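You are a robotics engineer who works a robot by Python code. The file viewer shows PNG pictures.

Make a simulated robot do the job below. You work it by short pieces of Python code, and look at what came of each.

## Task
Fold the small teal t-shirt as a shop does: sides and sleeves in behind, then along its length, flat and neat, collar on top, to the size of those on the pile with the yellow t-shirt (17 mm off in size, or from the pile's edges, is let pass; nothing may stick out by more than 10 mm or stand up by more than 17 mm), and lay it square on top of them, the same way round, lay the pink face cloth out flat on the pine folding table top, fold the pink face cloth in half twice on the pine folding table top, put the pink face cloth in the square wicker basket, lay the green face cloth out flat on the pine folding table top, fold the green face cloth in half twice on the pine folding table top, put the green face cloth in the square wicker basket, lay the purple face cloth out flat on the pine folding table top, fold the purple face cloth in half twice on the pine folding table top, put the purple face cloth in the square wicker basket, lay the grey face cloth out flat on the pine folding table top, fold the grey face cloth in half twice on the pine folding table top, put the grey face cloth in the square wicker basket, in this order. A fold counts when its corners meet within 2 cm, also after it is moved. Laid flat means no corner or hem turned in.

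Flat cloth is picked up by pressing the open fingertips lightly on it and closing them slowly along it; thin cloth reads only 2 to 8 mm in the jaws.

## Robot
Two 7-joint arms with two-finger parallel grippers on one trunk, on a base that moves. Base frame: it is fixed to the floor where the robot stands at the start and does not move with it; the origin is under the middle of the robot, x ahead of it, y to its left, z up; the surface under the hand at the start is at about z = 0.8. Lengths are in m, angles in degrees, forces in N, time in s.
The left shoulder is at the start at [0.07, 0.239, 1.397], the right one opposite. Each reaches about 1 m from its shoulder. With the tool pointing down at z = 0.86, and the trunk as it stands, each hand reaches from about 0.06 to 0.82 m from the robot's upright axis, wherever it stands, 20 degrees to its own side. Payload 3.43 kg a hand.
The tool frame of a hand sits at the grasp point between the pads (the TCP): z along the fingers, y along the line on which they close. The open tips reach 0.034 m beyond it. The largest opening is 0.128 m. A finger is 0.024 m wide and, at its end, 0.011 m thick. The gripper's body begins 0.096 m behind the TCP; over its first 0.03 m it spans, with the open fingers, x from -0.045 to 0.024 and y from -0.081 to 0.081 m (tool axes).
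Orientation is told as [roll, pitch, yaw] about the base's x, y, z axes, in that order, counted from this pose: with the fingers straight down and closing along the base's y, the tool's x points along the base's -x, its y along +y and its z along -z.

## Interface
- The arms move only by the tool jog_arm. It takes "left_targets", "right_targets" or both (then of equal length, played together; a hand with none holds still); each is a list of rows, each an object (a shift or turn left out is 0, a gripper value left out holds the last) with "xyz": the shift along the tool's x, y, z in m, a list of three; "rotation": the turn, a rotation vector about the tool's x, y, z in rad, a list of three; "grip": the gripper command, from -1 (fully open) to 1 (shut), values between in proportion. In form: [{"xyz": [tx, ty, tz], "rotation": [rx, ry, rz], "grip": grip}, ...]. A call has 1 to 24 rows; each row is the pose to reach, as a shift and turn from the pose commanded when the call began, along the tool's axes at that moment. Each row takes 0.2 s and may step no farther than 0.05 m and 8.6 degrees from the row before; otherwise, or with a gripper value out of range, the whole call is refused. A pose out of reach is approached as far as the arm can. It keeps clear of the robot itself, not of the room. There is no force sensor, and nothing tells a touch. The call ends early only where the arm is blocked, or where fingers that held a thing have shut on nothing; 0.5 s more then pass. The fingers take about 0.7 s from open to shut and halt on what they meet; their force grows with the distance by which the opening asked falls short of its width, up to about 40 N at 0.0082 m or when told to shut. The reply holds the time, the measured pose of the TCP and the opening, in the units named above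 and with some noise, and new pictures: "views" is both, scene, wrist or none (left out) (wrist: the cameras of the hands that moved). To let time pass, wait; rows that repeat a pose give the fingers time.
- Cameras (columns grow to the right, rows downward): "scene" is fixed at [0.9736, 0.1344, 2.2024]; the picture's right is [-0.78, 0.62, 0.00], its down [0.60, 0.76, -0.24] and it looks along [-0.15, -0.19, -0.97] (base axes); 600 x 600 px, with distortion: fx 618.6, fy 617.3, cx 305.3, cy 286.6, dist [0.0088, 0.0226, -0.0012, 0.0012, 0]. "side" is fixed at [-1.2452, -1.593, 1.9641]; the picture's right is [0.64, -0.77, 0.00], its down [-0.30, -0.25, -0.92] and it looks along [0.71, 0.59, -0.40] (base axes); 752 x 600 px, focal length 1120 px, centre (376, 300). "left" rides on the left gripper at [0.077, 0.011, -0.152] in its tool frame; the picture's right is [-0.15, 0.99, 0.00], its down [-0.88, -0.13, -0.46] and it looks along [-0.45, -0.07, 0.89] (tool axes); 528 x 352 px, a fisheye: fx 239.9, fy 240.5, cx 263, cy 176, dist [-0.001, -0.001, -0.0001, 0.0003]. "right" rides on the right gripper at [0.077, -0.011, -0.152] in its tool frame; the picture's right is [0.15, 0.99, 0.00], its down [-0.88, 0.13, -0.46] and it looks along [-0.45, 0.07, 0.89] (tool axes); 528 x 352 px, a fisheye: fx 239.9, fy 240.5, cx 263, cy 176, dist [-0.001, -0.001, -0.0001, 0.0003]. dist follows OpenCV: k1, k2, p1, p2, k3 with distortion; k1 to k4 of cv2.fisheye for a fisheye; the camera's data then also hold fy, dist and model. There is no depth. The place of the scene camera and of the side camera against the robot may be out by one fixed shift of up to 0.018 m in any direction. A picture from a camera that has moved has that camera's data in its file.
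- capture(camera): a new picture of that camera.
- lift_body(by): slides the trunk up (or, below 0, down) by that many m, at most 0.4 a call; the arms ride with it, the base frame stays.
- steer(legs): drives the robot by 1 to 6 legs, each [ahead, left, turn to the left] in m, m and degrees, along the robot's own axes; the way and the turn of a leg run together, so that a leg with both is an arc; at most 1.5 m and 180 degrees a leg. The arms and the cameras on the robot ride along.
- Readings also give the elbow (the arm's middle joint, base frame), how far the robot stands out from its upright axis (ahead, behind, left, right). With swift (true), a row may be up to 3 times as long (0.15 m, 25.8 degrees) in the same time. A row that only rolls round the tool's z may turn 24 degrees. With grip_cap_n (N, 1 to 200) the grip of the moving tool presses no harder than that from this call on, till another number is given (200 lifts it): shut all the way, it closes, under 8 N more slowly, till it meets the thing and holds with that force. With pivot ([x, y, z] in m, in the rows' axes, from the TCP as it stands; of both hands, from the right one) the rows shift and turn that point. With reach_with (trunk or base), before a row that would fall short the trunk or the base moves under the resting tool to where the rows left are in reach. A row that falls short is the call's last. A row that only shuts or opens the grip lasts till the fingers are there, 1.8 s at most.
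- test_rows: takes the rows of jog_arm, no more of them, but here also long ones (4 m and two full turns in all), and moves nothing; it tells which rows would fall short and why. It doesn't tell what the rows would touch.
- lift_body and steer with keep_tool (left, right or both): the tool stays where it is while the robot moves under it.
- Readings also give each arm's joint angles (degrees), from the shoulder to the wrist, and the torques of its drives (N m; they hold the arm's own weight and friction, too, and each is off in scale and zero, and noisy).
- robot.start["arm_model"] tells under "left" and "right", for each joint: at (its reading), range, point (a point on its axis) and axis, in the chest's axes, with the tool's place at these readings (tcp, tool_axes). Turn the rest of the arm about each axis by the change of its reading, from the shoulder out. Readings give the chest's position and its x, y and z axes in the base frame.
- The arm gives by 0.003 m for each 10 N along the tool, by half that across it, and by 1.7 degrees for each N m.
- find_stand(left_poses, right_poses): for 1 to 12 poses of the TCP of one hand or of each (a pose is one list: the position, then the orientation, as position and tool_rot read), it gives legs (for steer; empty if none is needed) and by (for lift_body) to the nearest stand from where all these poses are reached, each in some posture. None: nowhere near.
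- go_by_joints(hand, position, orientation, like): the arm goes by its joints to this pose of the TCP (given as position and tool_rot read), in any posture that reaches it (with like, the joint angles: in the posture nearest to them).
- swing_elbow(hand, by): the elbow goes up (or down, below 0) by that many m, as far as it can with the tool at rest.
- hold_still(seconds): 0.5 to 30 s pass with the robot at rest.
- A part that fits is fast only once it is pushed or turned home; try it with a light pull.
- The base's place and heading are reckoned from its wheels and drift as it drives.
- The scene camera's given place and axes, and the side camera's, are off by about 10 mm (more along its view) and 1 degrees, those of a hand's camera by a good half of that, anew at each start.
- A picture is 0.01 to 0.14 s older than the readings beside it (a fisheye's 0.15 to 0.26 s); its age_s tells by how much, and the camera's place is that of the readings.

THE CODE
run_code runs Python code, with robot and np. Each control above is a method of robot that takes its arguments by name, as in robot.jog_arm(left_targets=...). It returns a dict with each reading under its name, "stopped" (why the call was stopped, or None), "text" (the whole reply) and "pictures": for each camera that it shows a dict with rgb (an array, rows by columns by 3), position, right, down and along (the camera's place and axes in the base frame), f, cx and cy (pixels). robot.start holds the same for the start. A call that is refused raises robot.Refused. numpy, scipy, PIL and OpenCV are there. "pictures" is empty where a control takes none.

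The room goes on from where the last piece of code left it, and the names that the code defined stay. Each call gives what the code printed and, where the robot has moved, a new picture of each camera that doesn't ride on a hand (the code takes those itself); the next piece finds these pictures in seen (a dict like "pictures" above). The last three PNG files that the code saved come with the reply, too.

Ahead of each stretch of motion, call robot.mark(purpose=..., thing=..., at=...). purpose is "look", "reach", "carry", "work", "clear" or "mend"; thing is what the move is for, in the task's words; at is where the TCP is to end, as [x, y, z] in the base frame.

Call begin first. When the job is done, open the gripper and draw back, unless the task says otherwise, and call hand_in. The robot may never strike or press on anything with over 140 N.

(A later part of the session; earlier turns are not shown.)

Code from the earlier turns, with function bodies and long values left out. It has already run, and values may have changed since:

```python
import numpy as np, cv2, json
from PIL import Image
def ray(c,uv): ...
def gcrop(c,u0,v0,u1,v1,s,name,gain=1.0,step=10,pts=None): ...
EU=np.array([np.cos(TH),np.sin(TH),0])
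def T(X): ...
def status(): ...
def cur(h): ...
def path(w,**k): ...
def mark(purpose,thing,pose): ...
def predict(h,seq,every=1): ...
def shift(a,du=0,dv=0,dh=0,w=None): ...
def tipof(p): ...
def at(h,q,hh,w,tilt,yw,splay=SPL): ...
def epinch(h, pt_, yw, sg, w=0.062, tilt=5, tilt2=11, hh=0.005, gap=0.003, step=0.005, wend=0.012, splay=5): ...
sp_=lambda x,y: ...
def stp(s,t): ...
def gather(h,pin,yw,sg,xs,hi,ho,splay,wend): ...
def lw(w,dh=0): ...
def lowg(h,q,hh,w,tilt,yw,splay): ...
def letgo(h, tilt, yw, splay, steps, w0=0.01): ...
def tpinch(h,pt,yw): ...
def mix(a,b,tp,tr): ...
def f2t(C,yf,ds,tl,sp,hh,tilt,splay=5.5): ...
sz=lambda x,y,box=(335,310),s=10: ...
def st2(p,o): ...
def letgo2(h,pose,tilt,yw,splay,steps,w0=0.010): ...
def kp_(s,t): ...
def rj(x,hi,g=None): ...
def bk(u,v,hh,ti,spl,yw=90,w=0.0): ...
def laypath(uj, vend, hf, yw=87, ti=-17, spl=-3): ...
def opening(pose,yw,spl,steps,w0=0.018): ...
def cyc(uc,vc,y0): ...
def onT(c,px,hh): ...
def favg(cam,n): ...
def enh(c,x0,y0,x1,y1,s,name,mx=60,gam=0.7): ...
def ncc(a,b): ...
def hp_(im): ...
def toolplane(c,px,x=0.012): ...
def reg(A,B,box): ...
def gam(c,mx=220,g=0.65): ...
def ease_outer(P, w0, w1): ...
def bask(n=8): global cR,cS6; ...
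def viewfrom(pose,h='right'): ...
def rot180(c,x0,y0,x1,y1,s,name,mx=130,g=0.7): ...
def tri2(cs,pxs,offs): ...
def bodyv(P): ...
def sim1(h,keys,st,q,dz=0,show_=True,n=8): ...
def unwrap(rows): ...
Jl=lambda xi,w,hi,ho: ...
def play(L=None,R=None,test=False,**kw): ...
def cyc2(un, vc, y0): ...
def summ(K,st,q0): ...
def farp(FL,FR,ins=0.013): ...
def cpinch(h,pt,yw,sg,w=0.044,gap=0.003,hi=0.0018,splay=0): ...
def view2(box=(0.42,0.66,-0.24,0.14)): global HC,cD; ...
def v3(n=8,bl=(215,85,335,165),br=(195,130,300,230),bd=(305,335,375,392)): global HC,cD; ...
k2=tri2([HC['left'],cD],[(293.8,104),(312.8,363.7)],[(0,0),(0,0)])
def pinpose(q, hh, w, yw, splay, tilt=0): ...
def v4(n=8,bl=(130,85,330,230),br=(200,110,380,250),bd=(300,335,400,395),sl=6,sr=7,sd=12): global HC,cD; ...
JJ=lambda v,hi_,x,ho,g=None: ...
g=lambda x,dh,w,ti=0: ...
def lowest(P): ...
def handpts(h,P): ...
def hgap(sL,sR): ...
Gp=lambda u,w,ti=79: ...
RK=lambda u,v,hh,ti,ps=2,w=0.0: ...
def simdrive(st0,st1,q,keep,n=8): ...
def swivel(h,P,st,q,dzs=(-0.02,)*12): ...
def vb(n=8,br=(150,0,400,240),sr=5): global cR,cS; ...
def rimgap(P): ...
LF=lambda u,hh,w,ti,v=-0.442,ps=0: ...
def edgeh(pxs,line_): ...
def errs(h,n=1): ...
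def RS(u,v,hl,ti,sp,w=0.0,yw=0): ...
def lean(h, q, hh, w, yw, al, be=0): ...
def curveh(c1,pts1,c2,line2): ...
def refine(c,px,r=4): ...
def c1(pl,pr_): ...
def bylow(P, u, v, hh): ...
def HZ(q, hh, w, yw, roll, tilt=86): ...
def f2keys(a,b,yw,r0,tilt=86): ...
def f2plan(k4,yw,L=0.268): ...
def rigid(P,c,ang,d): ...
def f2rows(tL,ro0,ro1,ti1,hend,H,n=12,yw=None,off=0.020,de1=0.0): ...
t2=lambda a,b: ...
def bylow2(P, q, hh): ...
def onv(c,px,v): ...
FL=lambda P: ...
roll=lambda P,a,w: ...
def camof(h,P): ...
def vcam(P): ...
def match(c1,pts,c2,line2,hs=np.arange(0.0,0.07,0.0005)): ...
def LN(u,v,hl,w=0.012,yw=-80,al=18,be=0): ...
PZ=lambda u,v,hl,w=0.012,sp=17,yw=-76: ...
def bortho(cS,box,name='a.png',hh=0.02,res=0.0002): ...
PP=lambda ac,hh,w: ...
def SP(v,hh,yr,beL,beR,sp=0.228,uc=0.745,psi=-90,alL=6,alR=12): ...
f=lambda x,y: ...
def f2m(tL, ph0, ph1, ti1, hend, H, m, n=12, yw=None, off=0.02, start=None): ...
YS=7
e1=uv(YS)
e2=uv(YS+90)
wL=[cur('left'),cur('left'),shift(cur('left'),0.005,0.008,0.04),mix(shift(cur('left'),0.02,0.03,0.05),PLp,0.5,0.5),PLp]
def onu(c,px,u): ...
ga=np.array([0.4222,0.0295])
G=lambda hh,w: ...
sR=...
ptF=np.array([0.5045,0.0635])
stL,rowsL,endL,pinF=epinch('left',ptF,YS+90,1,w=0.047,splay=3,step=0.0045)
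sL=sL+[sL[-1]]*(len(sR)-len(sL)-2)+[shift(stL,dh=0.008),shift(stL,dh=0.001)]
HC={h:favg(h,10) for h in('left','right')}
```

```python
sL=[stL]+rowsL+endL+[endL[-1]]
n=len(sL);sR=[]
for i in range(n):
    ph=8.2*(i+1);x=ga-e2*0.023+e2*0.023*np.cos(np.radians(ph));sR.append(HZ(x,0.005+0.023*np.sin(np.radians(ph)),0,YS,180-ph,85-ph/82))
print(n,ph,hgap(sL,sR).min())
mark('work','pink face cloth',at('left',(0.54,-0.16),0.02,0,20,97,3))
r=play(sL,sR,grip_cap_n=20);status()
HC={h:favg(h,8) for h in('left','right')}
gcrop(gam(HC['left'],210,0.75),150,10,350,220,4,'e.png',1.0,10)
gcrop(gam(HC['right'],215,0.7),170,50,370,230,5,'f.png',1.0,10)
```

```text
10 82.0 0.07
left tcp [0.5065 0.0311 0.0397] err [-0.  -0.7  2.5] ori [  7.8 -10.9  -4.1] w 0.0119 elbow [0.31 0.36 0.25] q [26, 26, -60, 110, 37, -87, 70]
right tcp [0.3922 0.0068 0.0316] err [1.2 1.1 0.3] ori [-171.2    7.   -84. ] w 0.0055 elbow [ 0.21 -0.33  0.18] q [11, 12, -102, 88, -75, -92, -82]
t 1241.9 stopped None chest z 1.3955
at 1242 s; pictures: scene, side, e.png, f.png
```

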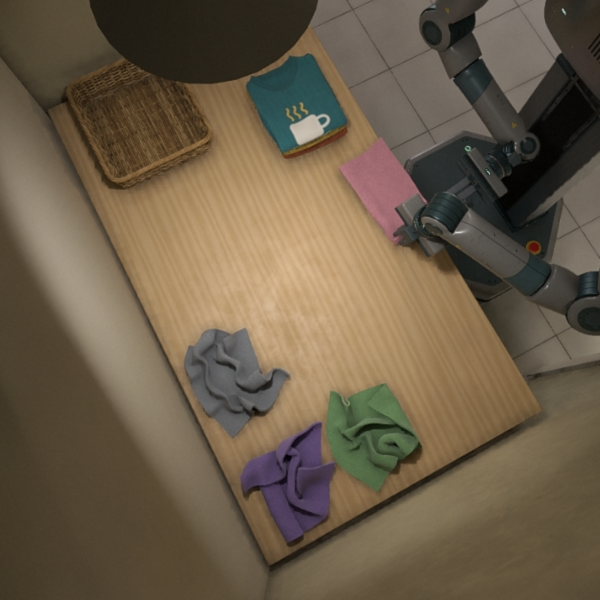

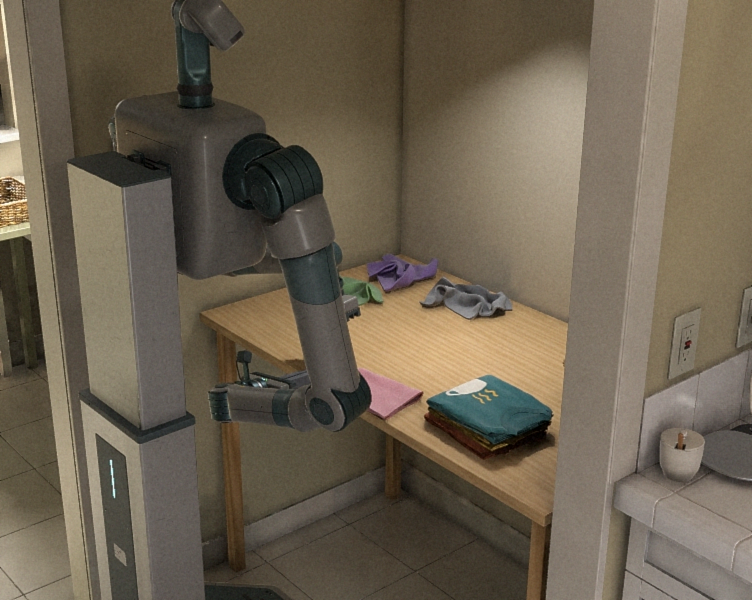

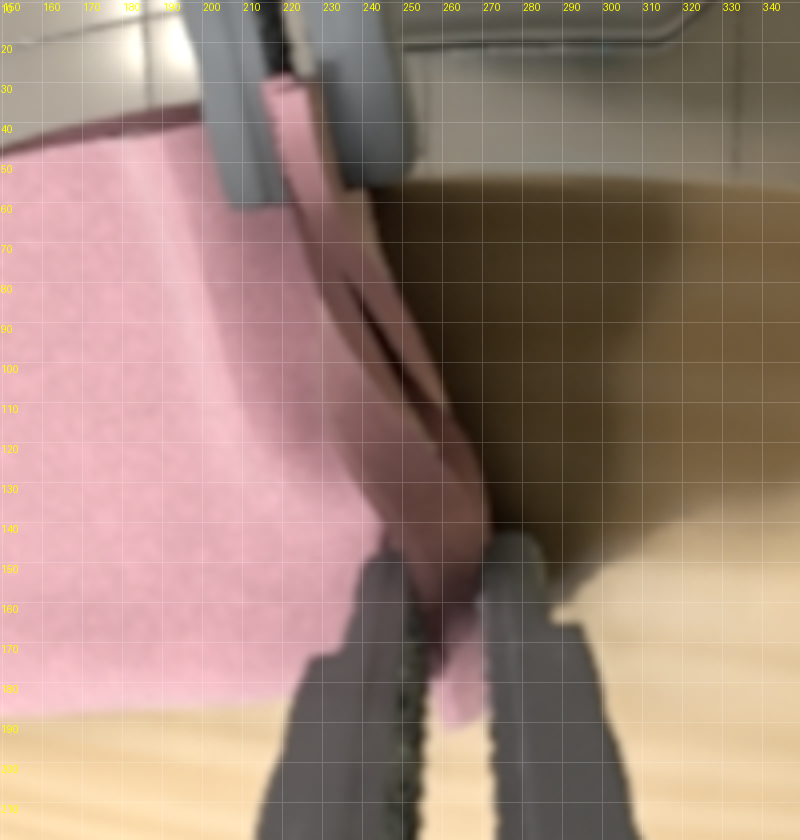

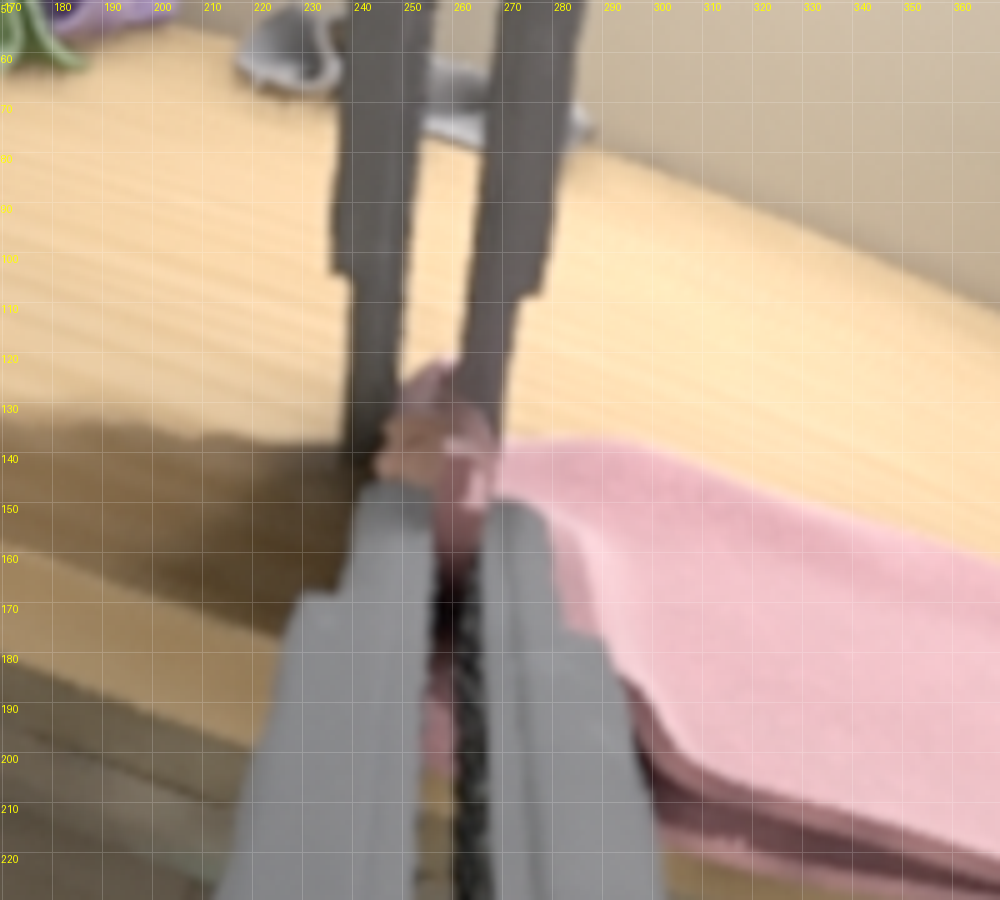

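```python
tL=np.array([0.520,-0.1635])
sL,sR=f2m(tL,82,140,20,0.028,0.056,-1)
print(tipof(sR[-1]).round(4),hgap(sL,sR).min());EL=predict('left',sL);ER=predict('right',sR)
r=play(sL,sR,grip_cap_n=30);status()
HC={h:favg(h,8) for h in('left','right')};cD=favg('side',8)
gcrop(gam(HC['left'],210,0.75),150,10,370,220,4,'e.png',1.0,10)
gcrop(gam(HC['right'],215,0.7),160,50,360,280,4,'f.png',1.0,10)
gcrop(gam(cD,215,0.9),320,340,450,430,8,'d.png',1.0,10)
```

```text
[ 0.4364 -0.1872  0.0429] 0.069
left elbow v range 0.06 0.34 h min 0.25 end [0.4  0.06 0.3 ] q [41, -15, -75, 66, 29, -111, 78] res 0.0
right elbow v range -0.51 -0.36 h min 0.18 end [ 0.19 -0.51  0.24] q [10, 37, -98, 103, -80, -86, -15] res 0.0
left tcp [ 0.5185 -0.1781  0.0595] err [-1.1 -2.8 -0.4] ori [ 6.2 19.9 -0.3] w 0.0084 elbow [0.45 0.07 0.34] q [51, -14, -92, 67, 49, -103, 89]
right tcp [ 0.4038 -0.1918  0.0461] err [ 0.9 -0.4 -0.3] ori [130.7   7.2 -83.8] w 0.0049 elbow [ 0.19 -0.51  0.24] q [10, 37, -98, 103, -80, -86, -16]
t 1244.9 stopped None chest z 1.3968
at 1245 s; pictures: scene, side, e.png, f.png, d.png
```

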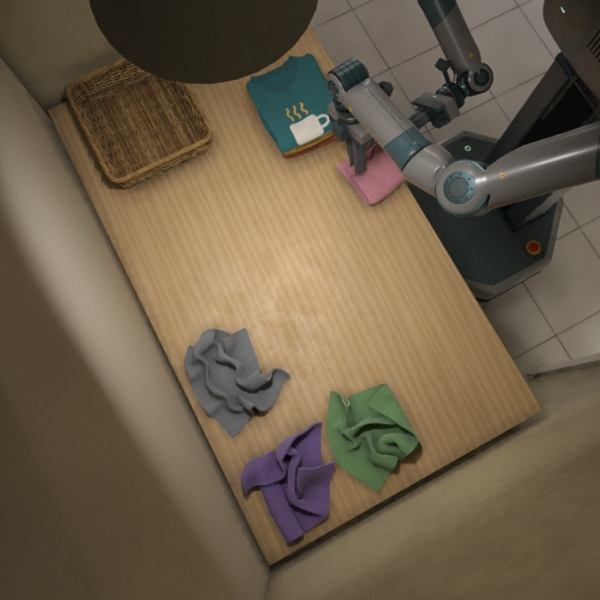

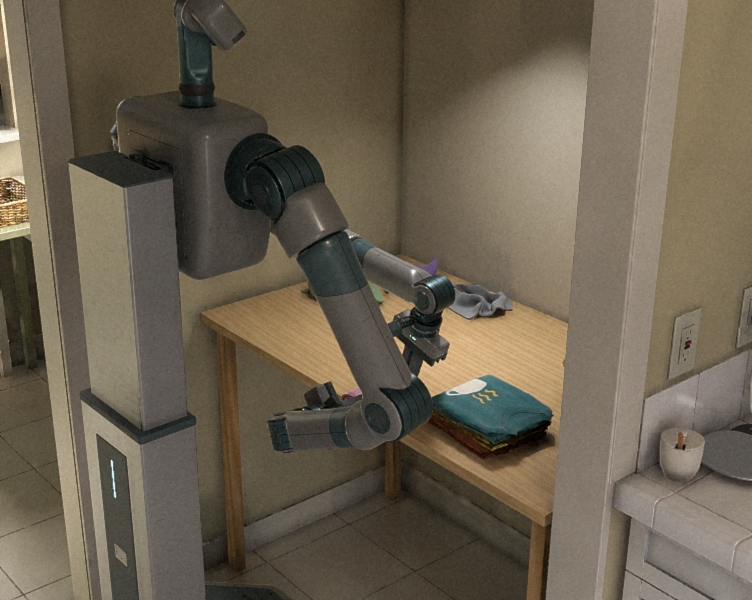

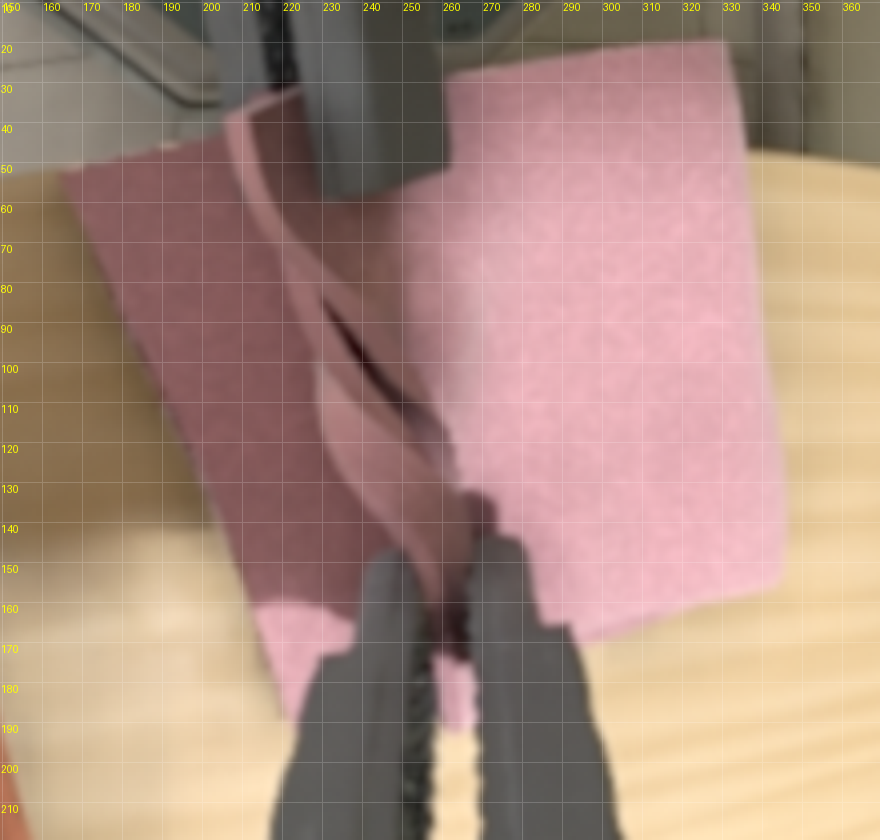

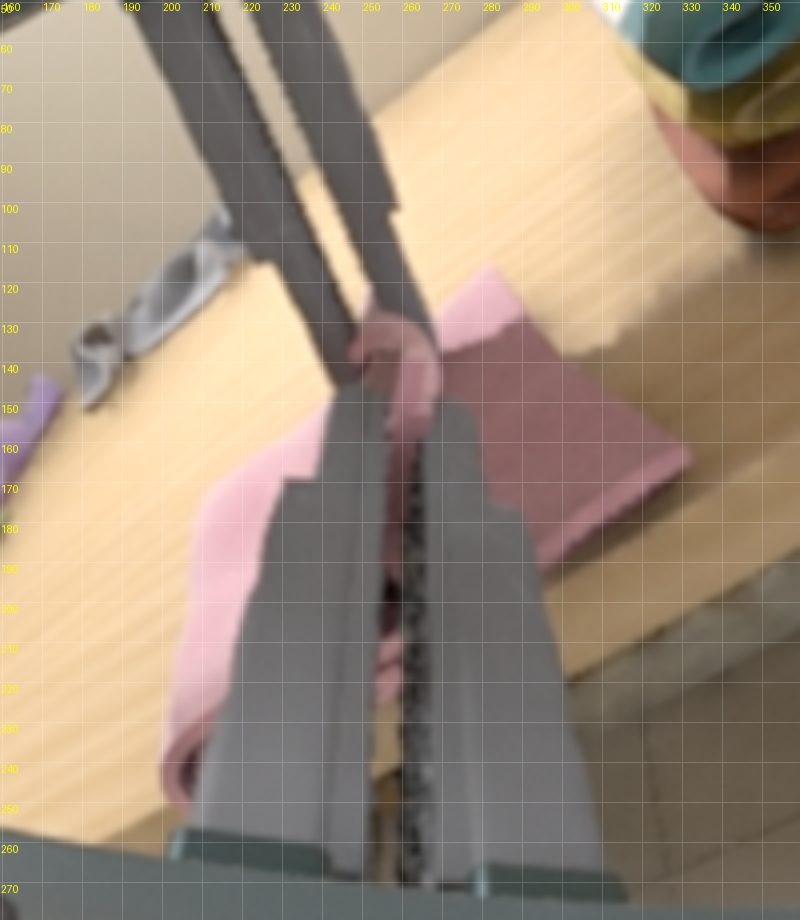

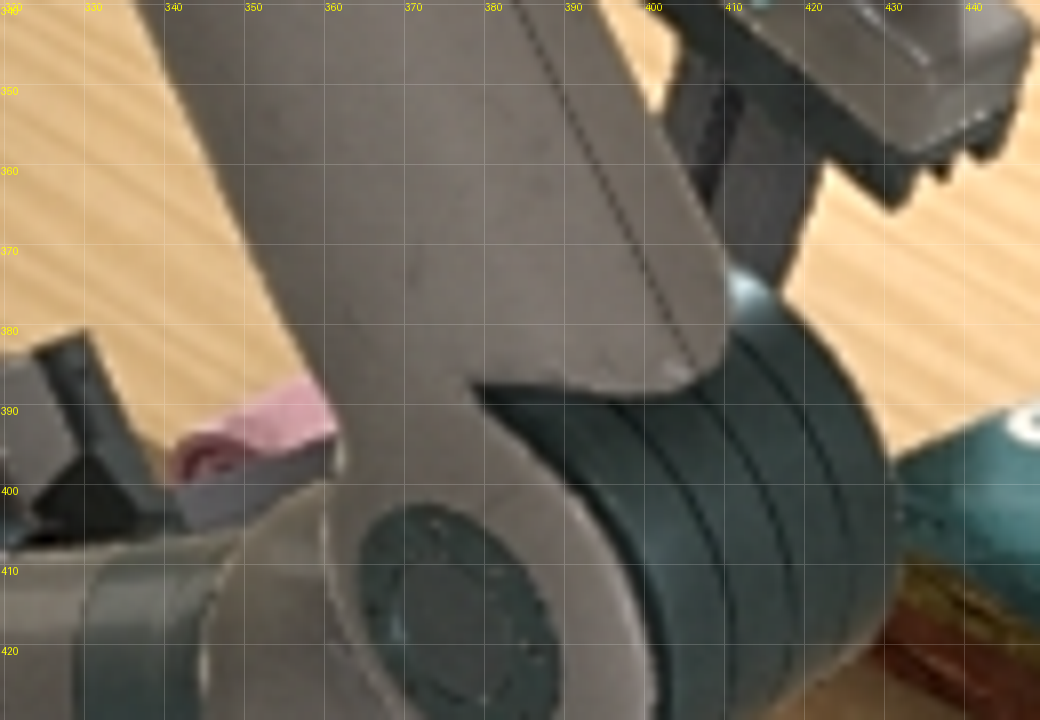

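```python
K2,res=t2((165,52),(332.5,163));print('k2',K2,res,'by left',onT(HC['left'],(165,52),0.008).round(4))
print('held corner',t2((206,38.5),(258,141))) 
k2l=onT(HC['left'],(165,52),0.008)[:2]
k4t=k2l+e1*0.001
gb=k4t+e1*0.0177+e2*0.021;print('clamp target',gb)
Lc,Rc=cur('left'),cur('right')
Ld=shift(Lc,dh=-0.006)
rel=letgo2('left',Ld,20,YS+90,3,[(0,0.001,0.018,20),(0.003,0.002,0.032,19),(0.012,0.004,0.044,17),(0.026,0.008,0.052,14),(0.038,0.018,0.054,11),(0.040,0.038,0.052,8)],w0=0.009)
sL=[Ld]+rel
Rt=HZ(gb,0.029,0,YS,8,84);sR=[Rc,Rc]+[mix(Rc,Rt,t**1.2,t) for t in np.linspace(0.2,1,5)]
print(hgap(sL,sR).min(),[bodyv(P).round(3) for P in sL][-3:]);EL=predict('left',sL);ER=predict('right',sR)
r=play(sL,sR);status()
HC={h:favg(h,10) for h in('left','right')}
gcrop(gam(HC['left'],210,0.75),190,20,400,210,5,'e.png',1.0,10)
gcrop(gam(HC['right'],215,0.7),190,70,330,270,5,'f.png',1.0,10)
```

```text
k2 [ 0.4282 -0.2348  0.0077] [0.002, 0.002] by left [ 0.4278 -0.2328  0.008 ]
held corner (array([ 0.4263, -0.2068,  0.0591]), [0.0008, 0.0008])
clamp target [ 0.44380826 -0.20967963]
0.069 [np.float64(-0.288), np.float64(-0.292), np.float64(-0.287)]
left elbow v range 0.07 0.11 h min 0.34 end [0.46 0.11 0.34] q [52, -8, -87, 80, 49, -99, 92] res 0.0002
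right elbow v range -0.52 -0.51 h min 0.24 end [ 0.19 -0.52  0.25] q [9, 39, -96, 100, -81, -84, 20] res 0.0001
left tcp [ 0.5219 -0.1891  0.0951] err [ 0.9 -2.4 -0.6] ori [ 6.5  8.4 -2.1] w 0.0525 elbow [0.46 0.11 0.34] q [52, -8, -87, 81, 48, -100, 92]
right tcp [ 0.4102 -0.215   0.0325] err [-0.  -1.2 -0.1] ori [ 98.9   7.1 -83.8] w 0.0049 elbow [ 0.19 -0.52  0.25] q [9, 39, -96, 101, -81, -84, 20]
t 1246.9 stopped None chest z 1.3959
at 1247 s; pictures: scene, side, e.png, f.png
```

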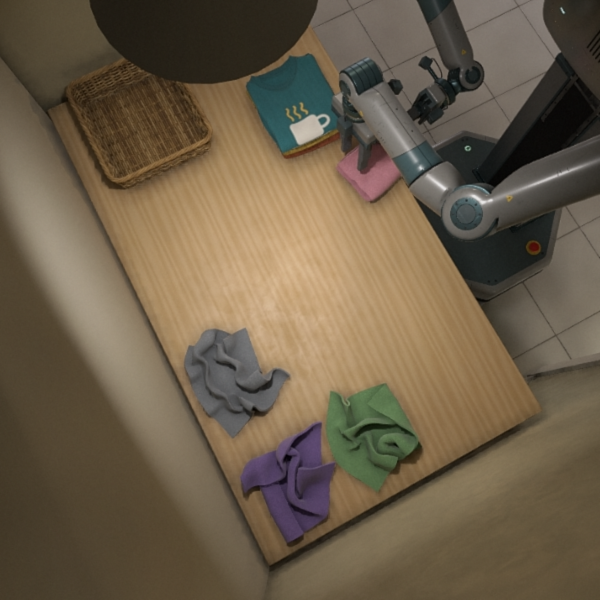

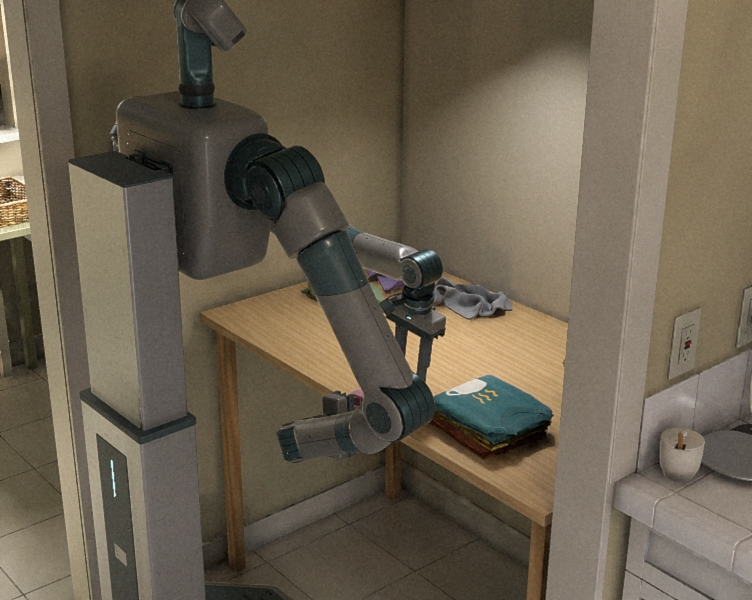

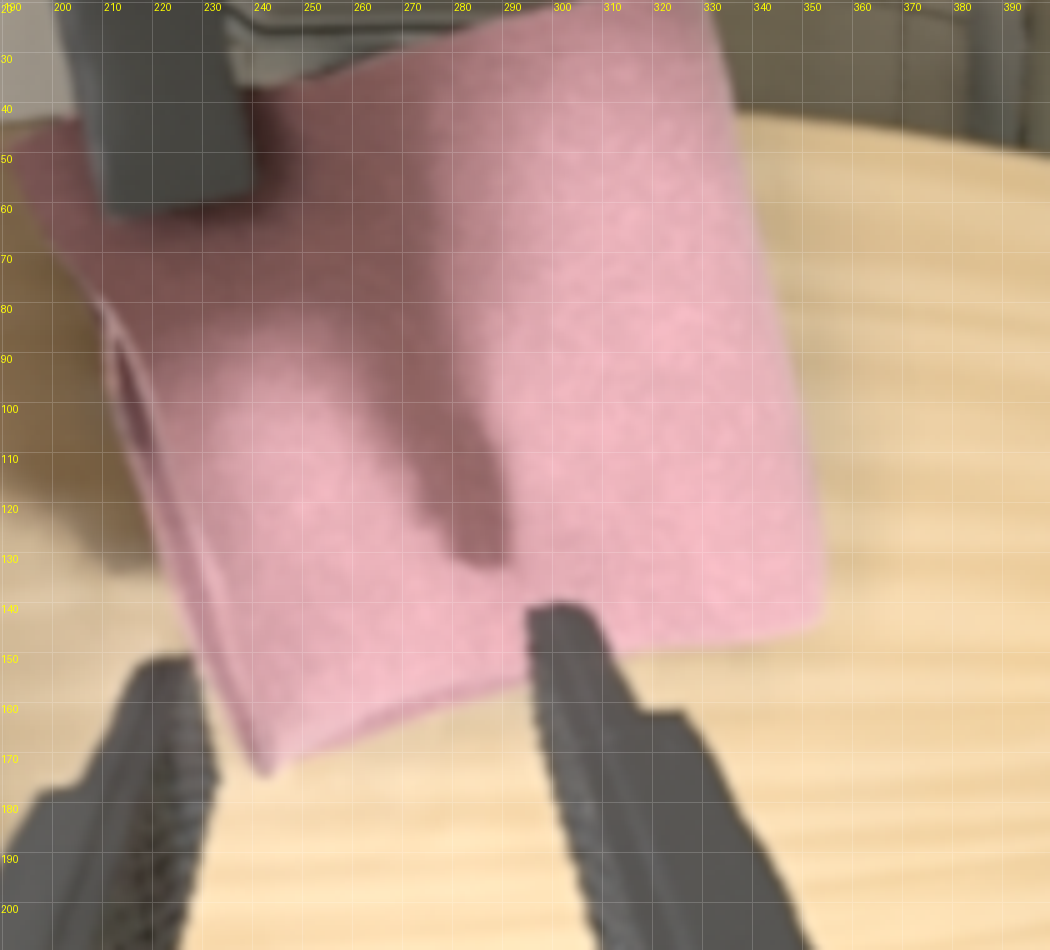

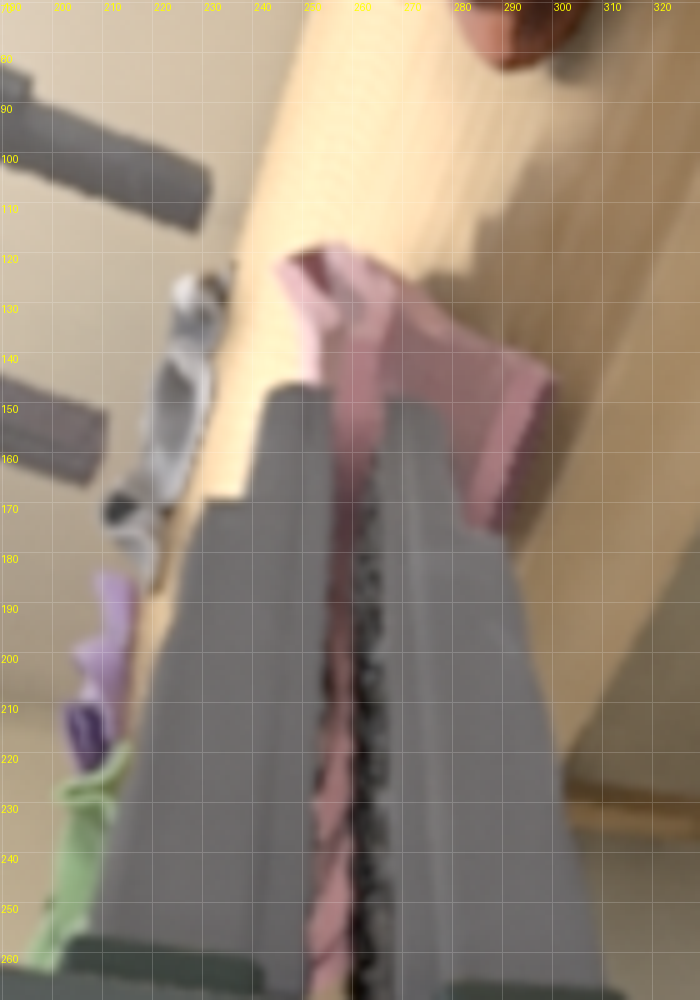

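```python
import inspect
status()
view2(box=(0.38,0.62,-0.30,-0.04))
Image.fromarray(np.vstack([gam(HC[h],230,0.8)['rgb'] for h in('left','right')])).resize((1056,1408),Image.BICUBIC).save('h.png')
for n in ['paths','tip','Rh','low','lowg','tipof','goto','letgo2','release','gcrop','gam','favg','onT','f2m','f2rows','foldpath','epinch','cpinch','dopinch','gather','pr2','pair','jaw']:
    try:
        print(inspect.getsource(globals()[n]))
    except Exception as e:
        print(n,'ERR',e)
```

```text
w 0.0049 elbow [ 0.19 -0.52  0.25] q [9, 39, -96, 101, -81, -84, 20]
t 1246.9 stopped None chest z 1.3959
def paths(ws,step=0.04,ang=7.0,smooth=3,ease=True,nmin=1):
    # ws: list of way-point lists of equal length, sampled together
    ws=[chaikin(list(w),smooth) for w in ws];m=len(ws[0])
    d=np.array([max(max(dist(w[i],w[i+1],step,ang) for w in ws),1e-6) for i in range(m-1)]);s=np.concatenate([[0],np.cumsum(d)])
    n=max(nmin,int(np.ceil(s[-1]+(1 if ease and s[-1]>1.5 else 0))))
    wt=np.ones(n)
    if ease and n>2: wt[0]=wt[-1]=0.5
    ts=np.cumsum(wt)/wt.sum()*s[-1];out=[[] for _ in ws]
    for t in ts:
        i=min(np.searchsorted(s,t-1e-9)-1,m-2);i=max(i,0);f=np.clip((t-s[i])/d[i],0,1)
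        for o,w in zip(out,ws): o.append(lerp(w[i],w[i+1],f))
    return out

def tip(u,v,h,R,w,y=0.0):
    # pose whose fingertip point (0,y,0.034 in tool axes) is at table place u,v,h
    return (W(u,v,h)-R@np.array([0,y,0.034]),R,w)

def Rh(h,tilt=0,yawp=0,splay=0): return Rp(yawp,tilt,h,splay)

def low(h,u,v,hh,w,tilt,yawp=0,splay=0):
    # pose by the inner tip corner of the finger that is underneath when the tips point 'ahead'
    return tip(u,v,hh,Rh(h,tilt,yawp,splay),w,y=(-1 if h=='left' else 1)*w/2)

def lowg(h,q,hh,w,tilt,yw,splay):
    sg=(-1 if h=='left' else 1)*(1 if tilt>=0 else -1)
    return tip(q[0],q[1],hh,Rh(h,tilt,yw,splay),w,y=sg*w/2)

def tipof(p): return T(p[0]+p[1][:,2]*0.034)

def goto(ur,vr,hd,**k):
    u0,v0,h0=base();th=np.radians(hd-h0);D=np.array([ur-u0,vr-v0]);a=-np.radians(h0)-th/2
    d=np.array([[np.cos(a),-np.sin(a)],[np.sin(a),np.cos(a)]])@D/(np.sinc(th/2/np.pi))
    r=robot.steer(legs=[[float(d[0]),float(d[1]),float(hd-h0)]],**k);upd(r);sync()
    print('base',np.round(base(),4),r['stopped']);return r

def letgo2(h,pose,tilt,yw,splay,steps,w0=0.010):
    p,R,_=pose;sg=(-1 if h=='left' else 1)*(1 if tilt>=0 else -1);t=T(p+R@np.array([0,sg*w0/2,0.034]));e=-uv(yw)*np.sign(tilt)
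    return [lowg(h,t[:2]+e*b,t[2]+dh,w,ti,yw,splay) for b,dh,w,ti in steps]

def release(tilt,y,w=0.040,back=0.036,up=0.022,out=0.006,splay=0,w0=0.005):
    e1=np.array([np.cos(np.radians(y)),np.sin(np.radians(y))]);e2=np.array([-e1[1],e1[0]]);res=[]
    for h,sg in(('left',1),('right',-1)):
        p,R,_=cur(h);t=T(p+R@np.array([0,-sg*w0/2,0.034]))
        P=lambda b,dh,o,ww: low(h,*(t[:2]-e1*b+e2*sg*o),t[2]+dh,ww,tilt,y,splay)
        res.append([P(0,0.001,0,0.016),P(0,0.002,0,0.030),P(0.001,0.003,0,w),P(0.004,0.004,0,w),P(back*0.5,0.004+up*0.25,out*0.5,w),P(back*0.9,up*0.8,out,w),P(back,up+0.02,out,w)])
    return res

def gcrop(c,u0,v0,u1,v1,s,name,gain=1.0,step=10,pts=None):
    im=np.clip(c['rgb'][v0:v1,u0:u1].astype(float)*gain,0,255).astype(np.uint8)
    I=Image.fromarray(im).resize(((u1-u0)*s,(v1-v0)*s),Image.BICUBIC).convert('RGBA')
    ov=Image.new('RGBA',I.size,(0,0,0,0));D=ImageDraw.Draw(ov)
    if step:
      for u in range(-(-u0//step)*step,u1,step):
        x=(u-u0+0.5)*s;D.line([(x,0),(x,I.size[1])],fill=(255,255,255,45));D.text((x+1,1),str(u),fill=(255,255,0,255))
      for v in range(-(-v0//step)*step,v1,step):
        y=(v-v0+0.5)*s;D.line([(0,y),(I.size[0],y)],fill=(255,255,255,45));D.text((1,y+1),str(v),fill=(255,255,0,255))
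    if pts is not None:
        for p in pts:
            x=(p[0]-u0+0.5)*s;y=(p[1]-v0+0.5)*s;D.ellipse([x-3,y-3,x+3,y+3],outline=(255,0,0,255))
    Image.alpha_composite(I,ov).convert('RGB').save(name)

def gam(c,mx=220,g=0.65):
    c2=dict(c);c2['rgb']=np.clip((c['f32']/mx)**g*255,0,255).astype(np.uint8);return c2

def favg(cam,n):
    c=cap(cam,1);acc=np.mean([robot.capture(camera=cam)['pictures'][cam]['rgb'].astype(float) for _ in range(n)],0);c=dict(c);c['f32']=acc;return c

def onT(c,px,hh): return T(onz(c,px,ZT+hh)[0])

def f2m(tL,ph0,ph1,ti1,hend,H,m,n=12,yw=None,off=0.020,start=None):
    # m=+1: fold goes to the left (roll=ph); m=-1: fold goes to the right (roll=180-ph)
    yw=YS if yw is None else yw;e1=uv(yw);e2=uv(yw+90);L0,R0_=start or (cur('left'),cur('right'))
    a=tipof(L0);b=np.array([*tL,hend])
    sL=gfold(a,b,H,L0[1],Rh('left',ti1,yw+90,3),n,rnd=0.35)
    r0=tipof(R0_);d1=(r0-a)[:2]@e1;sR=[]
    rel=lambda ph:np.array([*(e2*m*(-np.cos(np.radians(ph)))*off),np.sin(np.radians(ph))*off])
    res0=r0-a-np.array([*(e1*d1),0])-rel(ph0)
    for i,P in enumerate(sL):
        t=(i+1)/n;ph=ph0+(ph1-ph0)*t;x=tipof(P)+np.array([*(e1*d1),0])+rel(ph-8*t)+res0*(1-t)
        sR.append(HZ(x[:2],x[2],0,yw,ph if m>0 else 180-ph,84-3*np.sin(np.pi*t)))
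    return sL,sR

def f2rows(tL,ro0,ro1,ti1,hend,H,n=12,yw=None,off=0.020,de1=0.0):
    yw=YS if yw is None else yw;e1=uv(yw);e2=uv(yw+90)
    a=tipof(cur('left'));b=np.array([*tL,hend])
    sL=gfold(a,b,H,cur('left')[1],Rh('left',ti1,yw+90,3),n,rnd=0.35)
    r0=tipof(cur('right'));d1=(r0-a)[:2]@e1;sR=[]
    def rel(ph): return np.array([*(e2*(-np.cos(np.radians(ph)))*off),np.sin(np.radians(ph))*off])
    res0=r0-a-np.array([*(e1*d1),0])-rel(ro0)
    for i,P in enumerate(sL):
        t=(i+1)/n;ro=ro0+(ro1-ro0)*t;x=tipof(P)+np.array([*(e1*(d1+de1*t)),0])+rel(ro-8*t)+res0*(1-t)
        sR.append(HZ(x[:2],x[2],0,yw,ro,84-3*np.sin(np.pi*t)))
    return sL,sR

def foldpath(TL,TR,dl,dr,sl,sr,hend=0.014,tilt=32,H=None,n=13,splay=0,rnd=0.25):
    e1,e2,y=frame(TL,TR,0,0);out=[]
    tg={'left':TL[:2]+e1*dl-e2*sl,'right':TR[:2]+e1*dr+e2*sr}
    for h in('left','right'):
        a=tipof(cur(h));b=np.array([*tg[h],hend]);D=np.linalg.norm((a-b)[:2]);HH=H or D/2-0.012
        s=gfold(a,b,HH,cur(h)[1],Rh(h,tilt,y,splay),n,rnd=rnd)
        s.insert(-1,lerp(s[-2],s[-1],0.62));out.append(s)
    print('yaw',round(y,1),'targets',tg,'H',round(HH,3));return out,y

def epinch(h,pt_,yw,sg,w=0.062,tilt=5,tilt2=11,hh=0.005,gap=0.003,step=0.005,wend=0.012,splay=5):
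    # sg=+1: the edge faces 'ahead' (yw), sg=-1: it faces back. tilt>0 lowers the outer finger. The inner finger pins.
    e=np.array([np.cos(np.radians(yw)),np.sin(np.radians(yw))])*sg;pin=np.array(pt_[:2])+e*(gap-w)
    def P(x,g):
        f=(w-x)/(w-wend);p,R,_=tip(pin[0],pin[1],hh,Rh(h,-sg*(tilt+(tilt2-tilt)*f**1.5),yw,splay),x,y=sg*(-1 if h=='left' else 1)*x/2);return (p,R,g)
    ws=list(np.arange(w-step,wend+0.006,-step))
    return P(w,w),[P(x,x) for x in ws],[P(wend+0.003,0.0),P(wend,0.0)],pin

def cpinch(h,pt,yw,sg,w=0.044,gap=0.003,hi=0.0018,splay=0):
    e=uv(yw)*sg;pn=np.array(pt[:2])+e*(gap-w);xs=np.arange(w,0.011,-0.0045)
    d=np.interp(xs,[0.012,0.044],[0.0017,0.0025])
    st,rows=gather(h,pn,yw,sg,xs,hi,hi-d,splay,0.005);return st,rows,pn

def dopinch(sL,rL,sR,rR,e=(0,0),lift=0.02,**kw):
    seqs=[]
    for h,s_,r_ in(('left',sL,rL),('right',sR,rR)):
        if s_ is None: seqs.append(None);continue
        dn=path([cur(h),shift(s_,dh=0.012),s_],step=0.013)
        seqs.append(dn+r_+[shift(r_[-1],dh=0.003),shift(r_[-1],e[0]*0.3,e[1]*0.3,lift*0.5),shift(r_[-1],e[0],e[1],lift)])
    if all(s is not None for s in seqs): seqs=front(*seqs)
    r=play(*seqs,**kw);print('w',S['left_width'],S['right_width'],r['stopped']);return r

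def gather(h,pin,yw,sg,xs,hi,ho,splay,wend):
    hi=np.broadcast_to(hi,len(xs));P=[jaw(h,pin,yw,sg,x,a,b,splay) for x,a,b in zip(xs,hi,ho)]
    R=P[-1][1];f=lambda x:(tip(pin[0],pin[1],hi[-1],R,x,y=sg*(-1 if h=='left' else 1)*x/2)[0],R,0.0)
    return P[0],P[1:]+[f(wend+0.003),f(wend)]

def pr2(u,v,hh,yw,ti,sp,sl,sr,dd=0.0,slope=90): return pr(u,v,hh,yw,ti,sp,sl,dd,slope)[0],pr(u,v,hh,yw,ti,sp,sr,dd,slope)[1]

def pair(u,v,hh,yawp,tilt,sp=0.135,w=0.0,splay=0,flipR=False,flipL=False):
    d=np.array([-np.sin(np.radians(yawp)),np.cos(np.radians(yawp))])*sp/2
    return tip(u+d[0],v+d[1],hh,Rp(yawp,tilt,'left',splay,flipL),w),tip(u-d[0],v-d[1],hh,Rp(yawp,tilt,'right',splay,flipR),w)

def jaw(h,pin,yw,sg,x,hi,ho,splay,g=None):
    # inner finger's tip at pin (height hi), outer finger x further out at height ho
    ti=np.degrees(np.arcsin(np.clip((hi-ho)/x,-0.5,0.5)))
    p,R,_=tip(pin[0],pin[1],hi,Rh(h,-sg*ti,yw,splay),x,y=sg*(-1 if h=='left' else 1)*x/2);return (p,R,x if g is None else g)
at 1247 s; pictures: a.png, d.png, h.png
```

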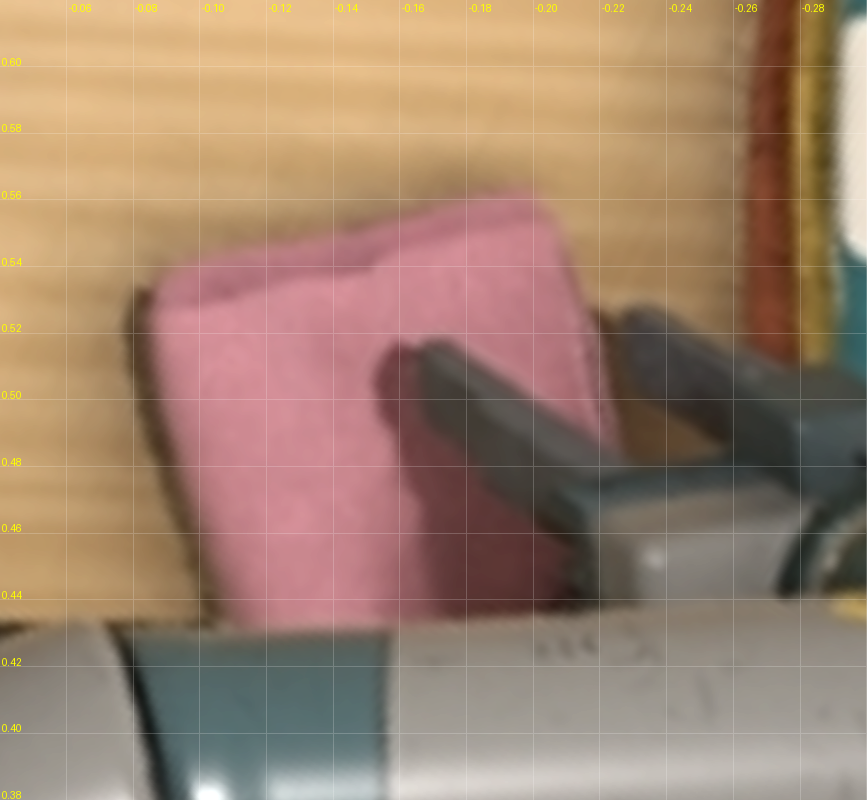

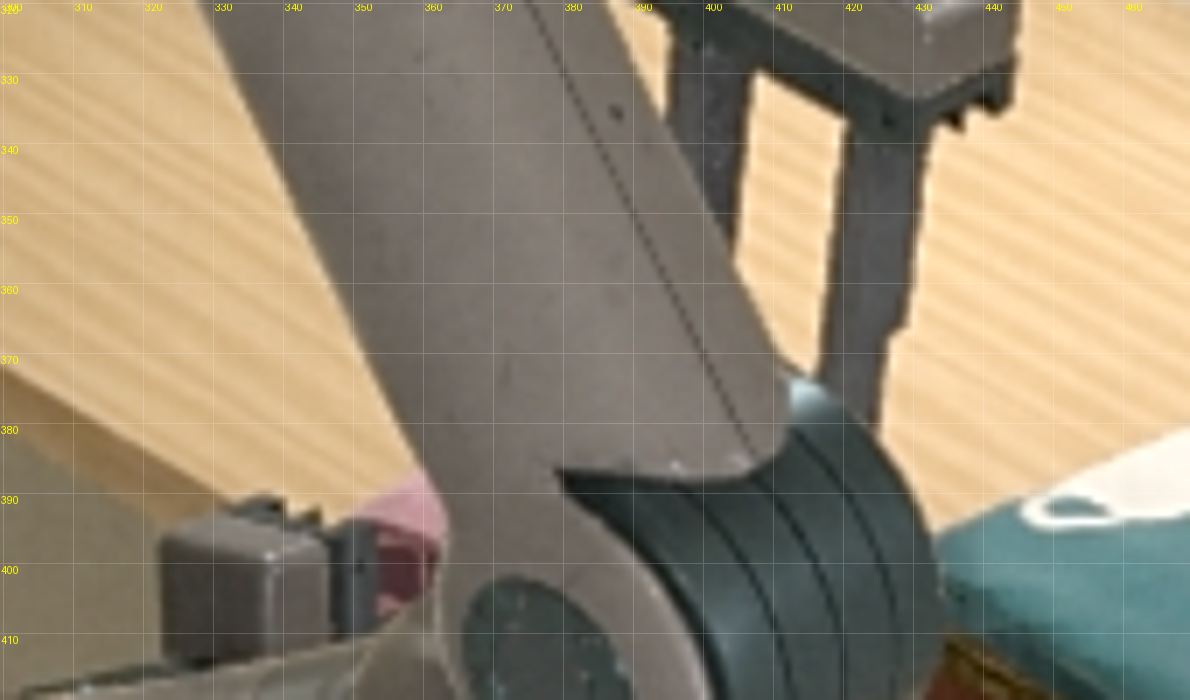

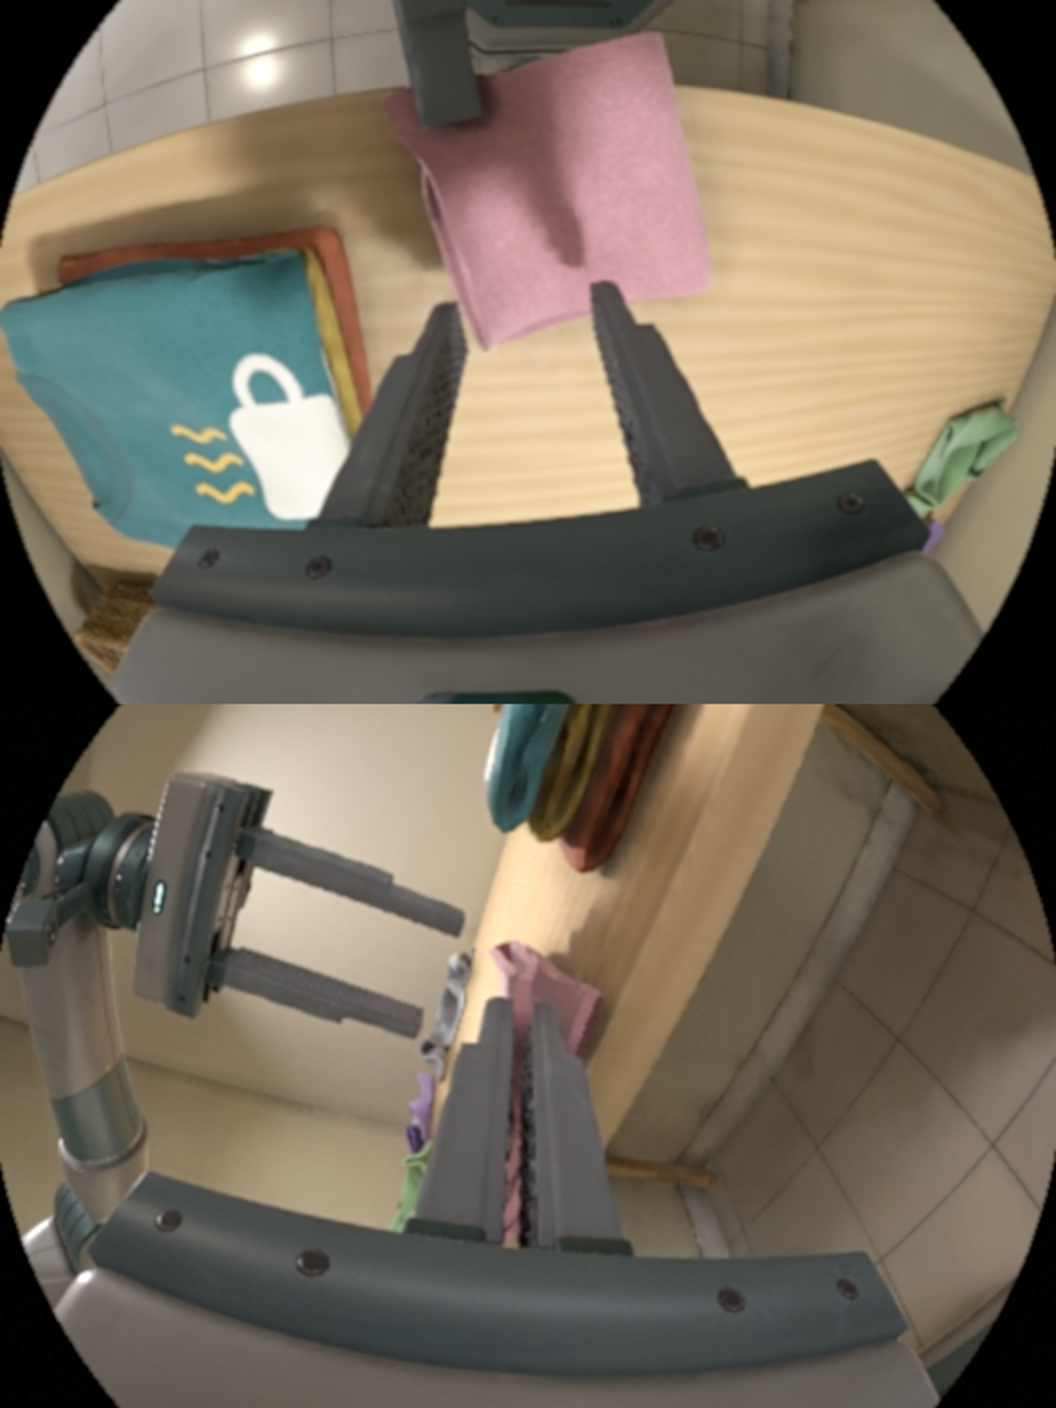

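```python
gcrop(gam(HC['left'],200,0.7),180,25,260,110,12,'a.png',1.0,5)
gcrop(gam(HC['right'],200,0.7),230,105,320,200,11,'b.png',1.0,5)
print(k2 if 'k2' in globals() else None)
```

```text
(array([0.4596, 0.0794, 0.0133]), [0.0006, 0.0006])
at 1247 s; pictures: a.png, b.png
```

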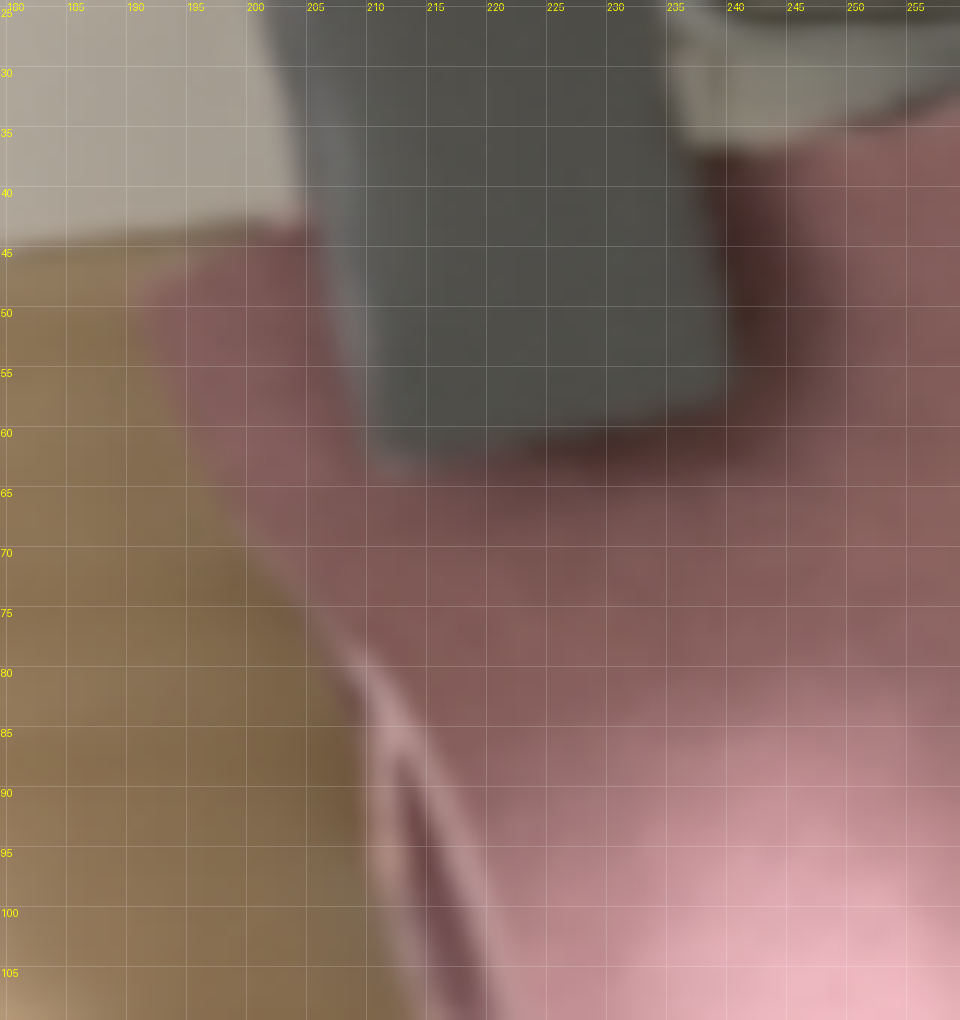

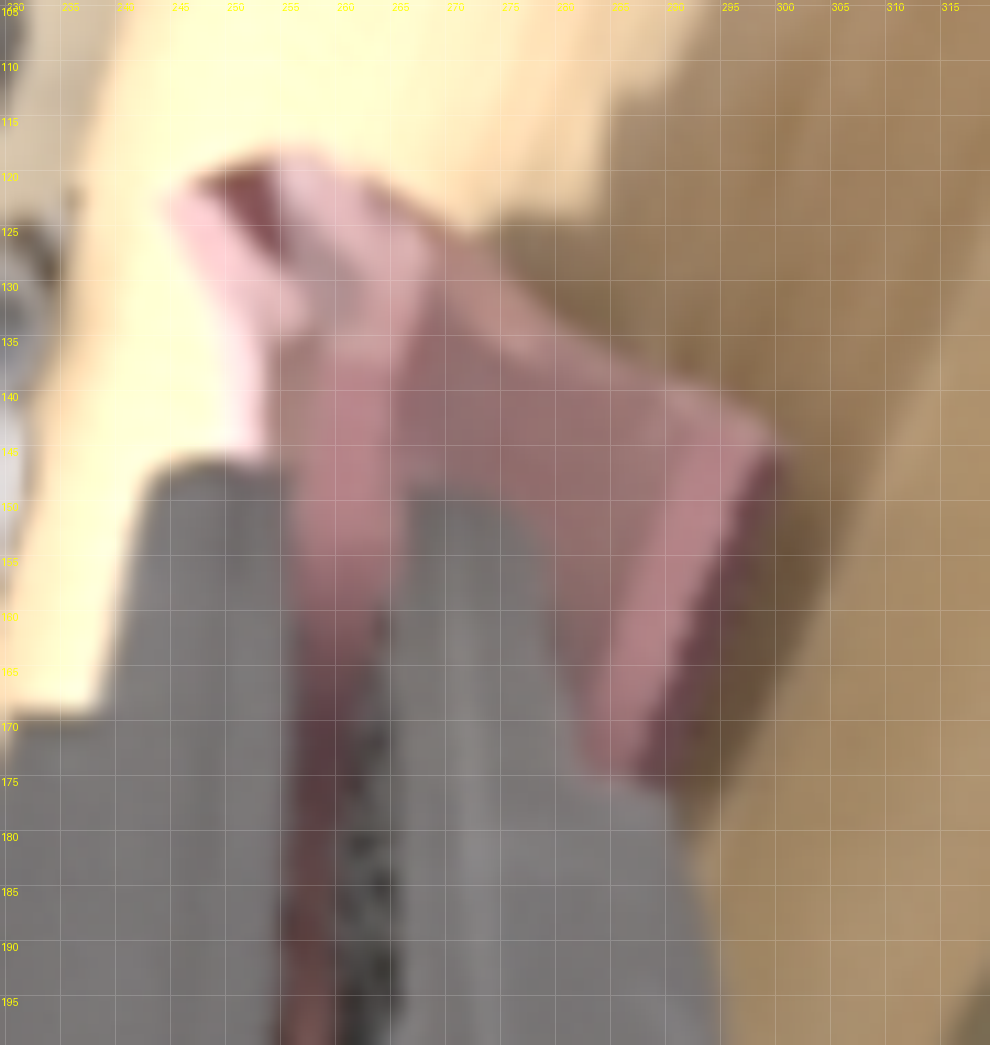

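```python
for b in [(258,137),(262,137),(266,137),(267,128),(254,135)]:
    print(b,t2((191,49),b))
for hh in (0.008,0.006,0.004): print('k2',hh,onT(HC['right'],(299,144),hh).round(4))
print('k1',onT(HC['right'],(301.5,146),0.003).round(4))
for px in [(332,16),(354,146),(243,173)]: print(px,onT(HC['left'],px,0.015).round(4))
print(tipof(cur('right')),tipof(cur('left')),YS)
```

```text
(258, 137) (array([ 0.4332, -0.2368,  0.0357]), [0.0008, 0.0008])
(262, 137) (array([ 0.4332, -0.2374,  0.033 ]), [0.001, 0.001])
(266, 137) (array([ 0.4332, -0.238 ,  0.0302]), [0.0012, 0.0012])
(267, 128) (array([ 0.4344, -0.2409,  0.0308]), [0.0044, 0.0044])
(254, 135) (array([ 0.4335, -0.2369,  0.0387]), [0.0013, 0.0013])
k2 0.008 [ 0.4274 -0.2432  0.008 ]
k2 0.006 [ 0.4324 -0.241   0.006 ]
k2 0.004 [ 0.4375 -0.2388  0.004 ]
k1 [ 0.4338 -0.2394  0.003 ]
(332, 16) [ 0.4024 -0.1085  0.015 ]
(354, 146) [ 0.5398 -0.0745  0.015 ]
(243, 173) [ 0.561  -0.2001  0.015 ]
[ 0.44380826 -0.20967963  0.029     ] [ 0.52225235 -0.18184389  0.06207941] 7
at 1247 s; pictures: none, as the robot has not moved
```

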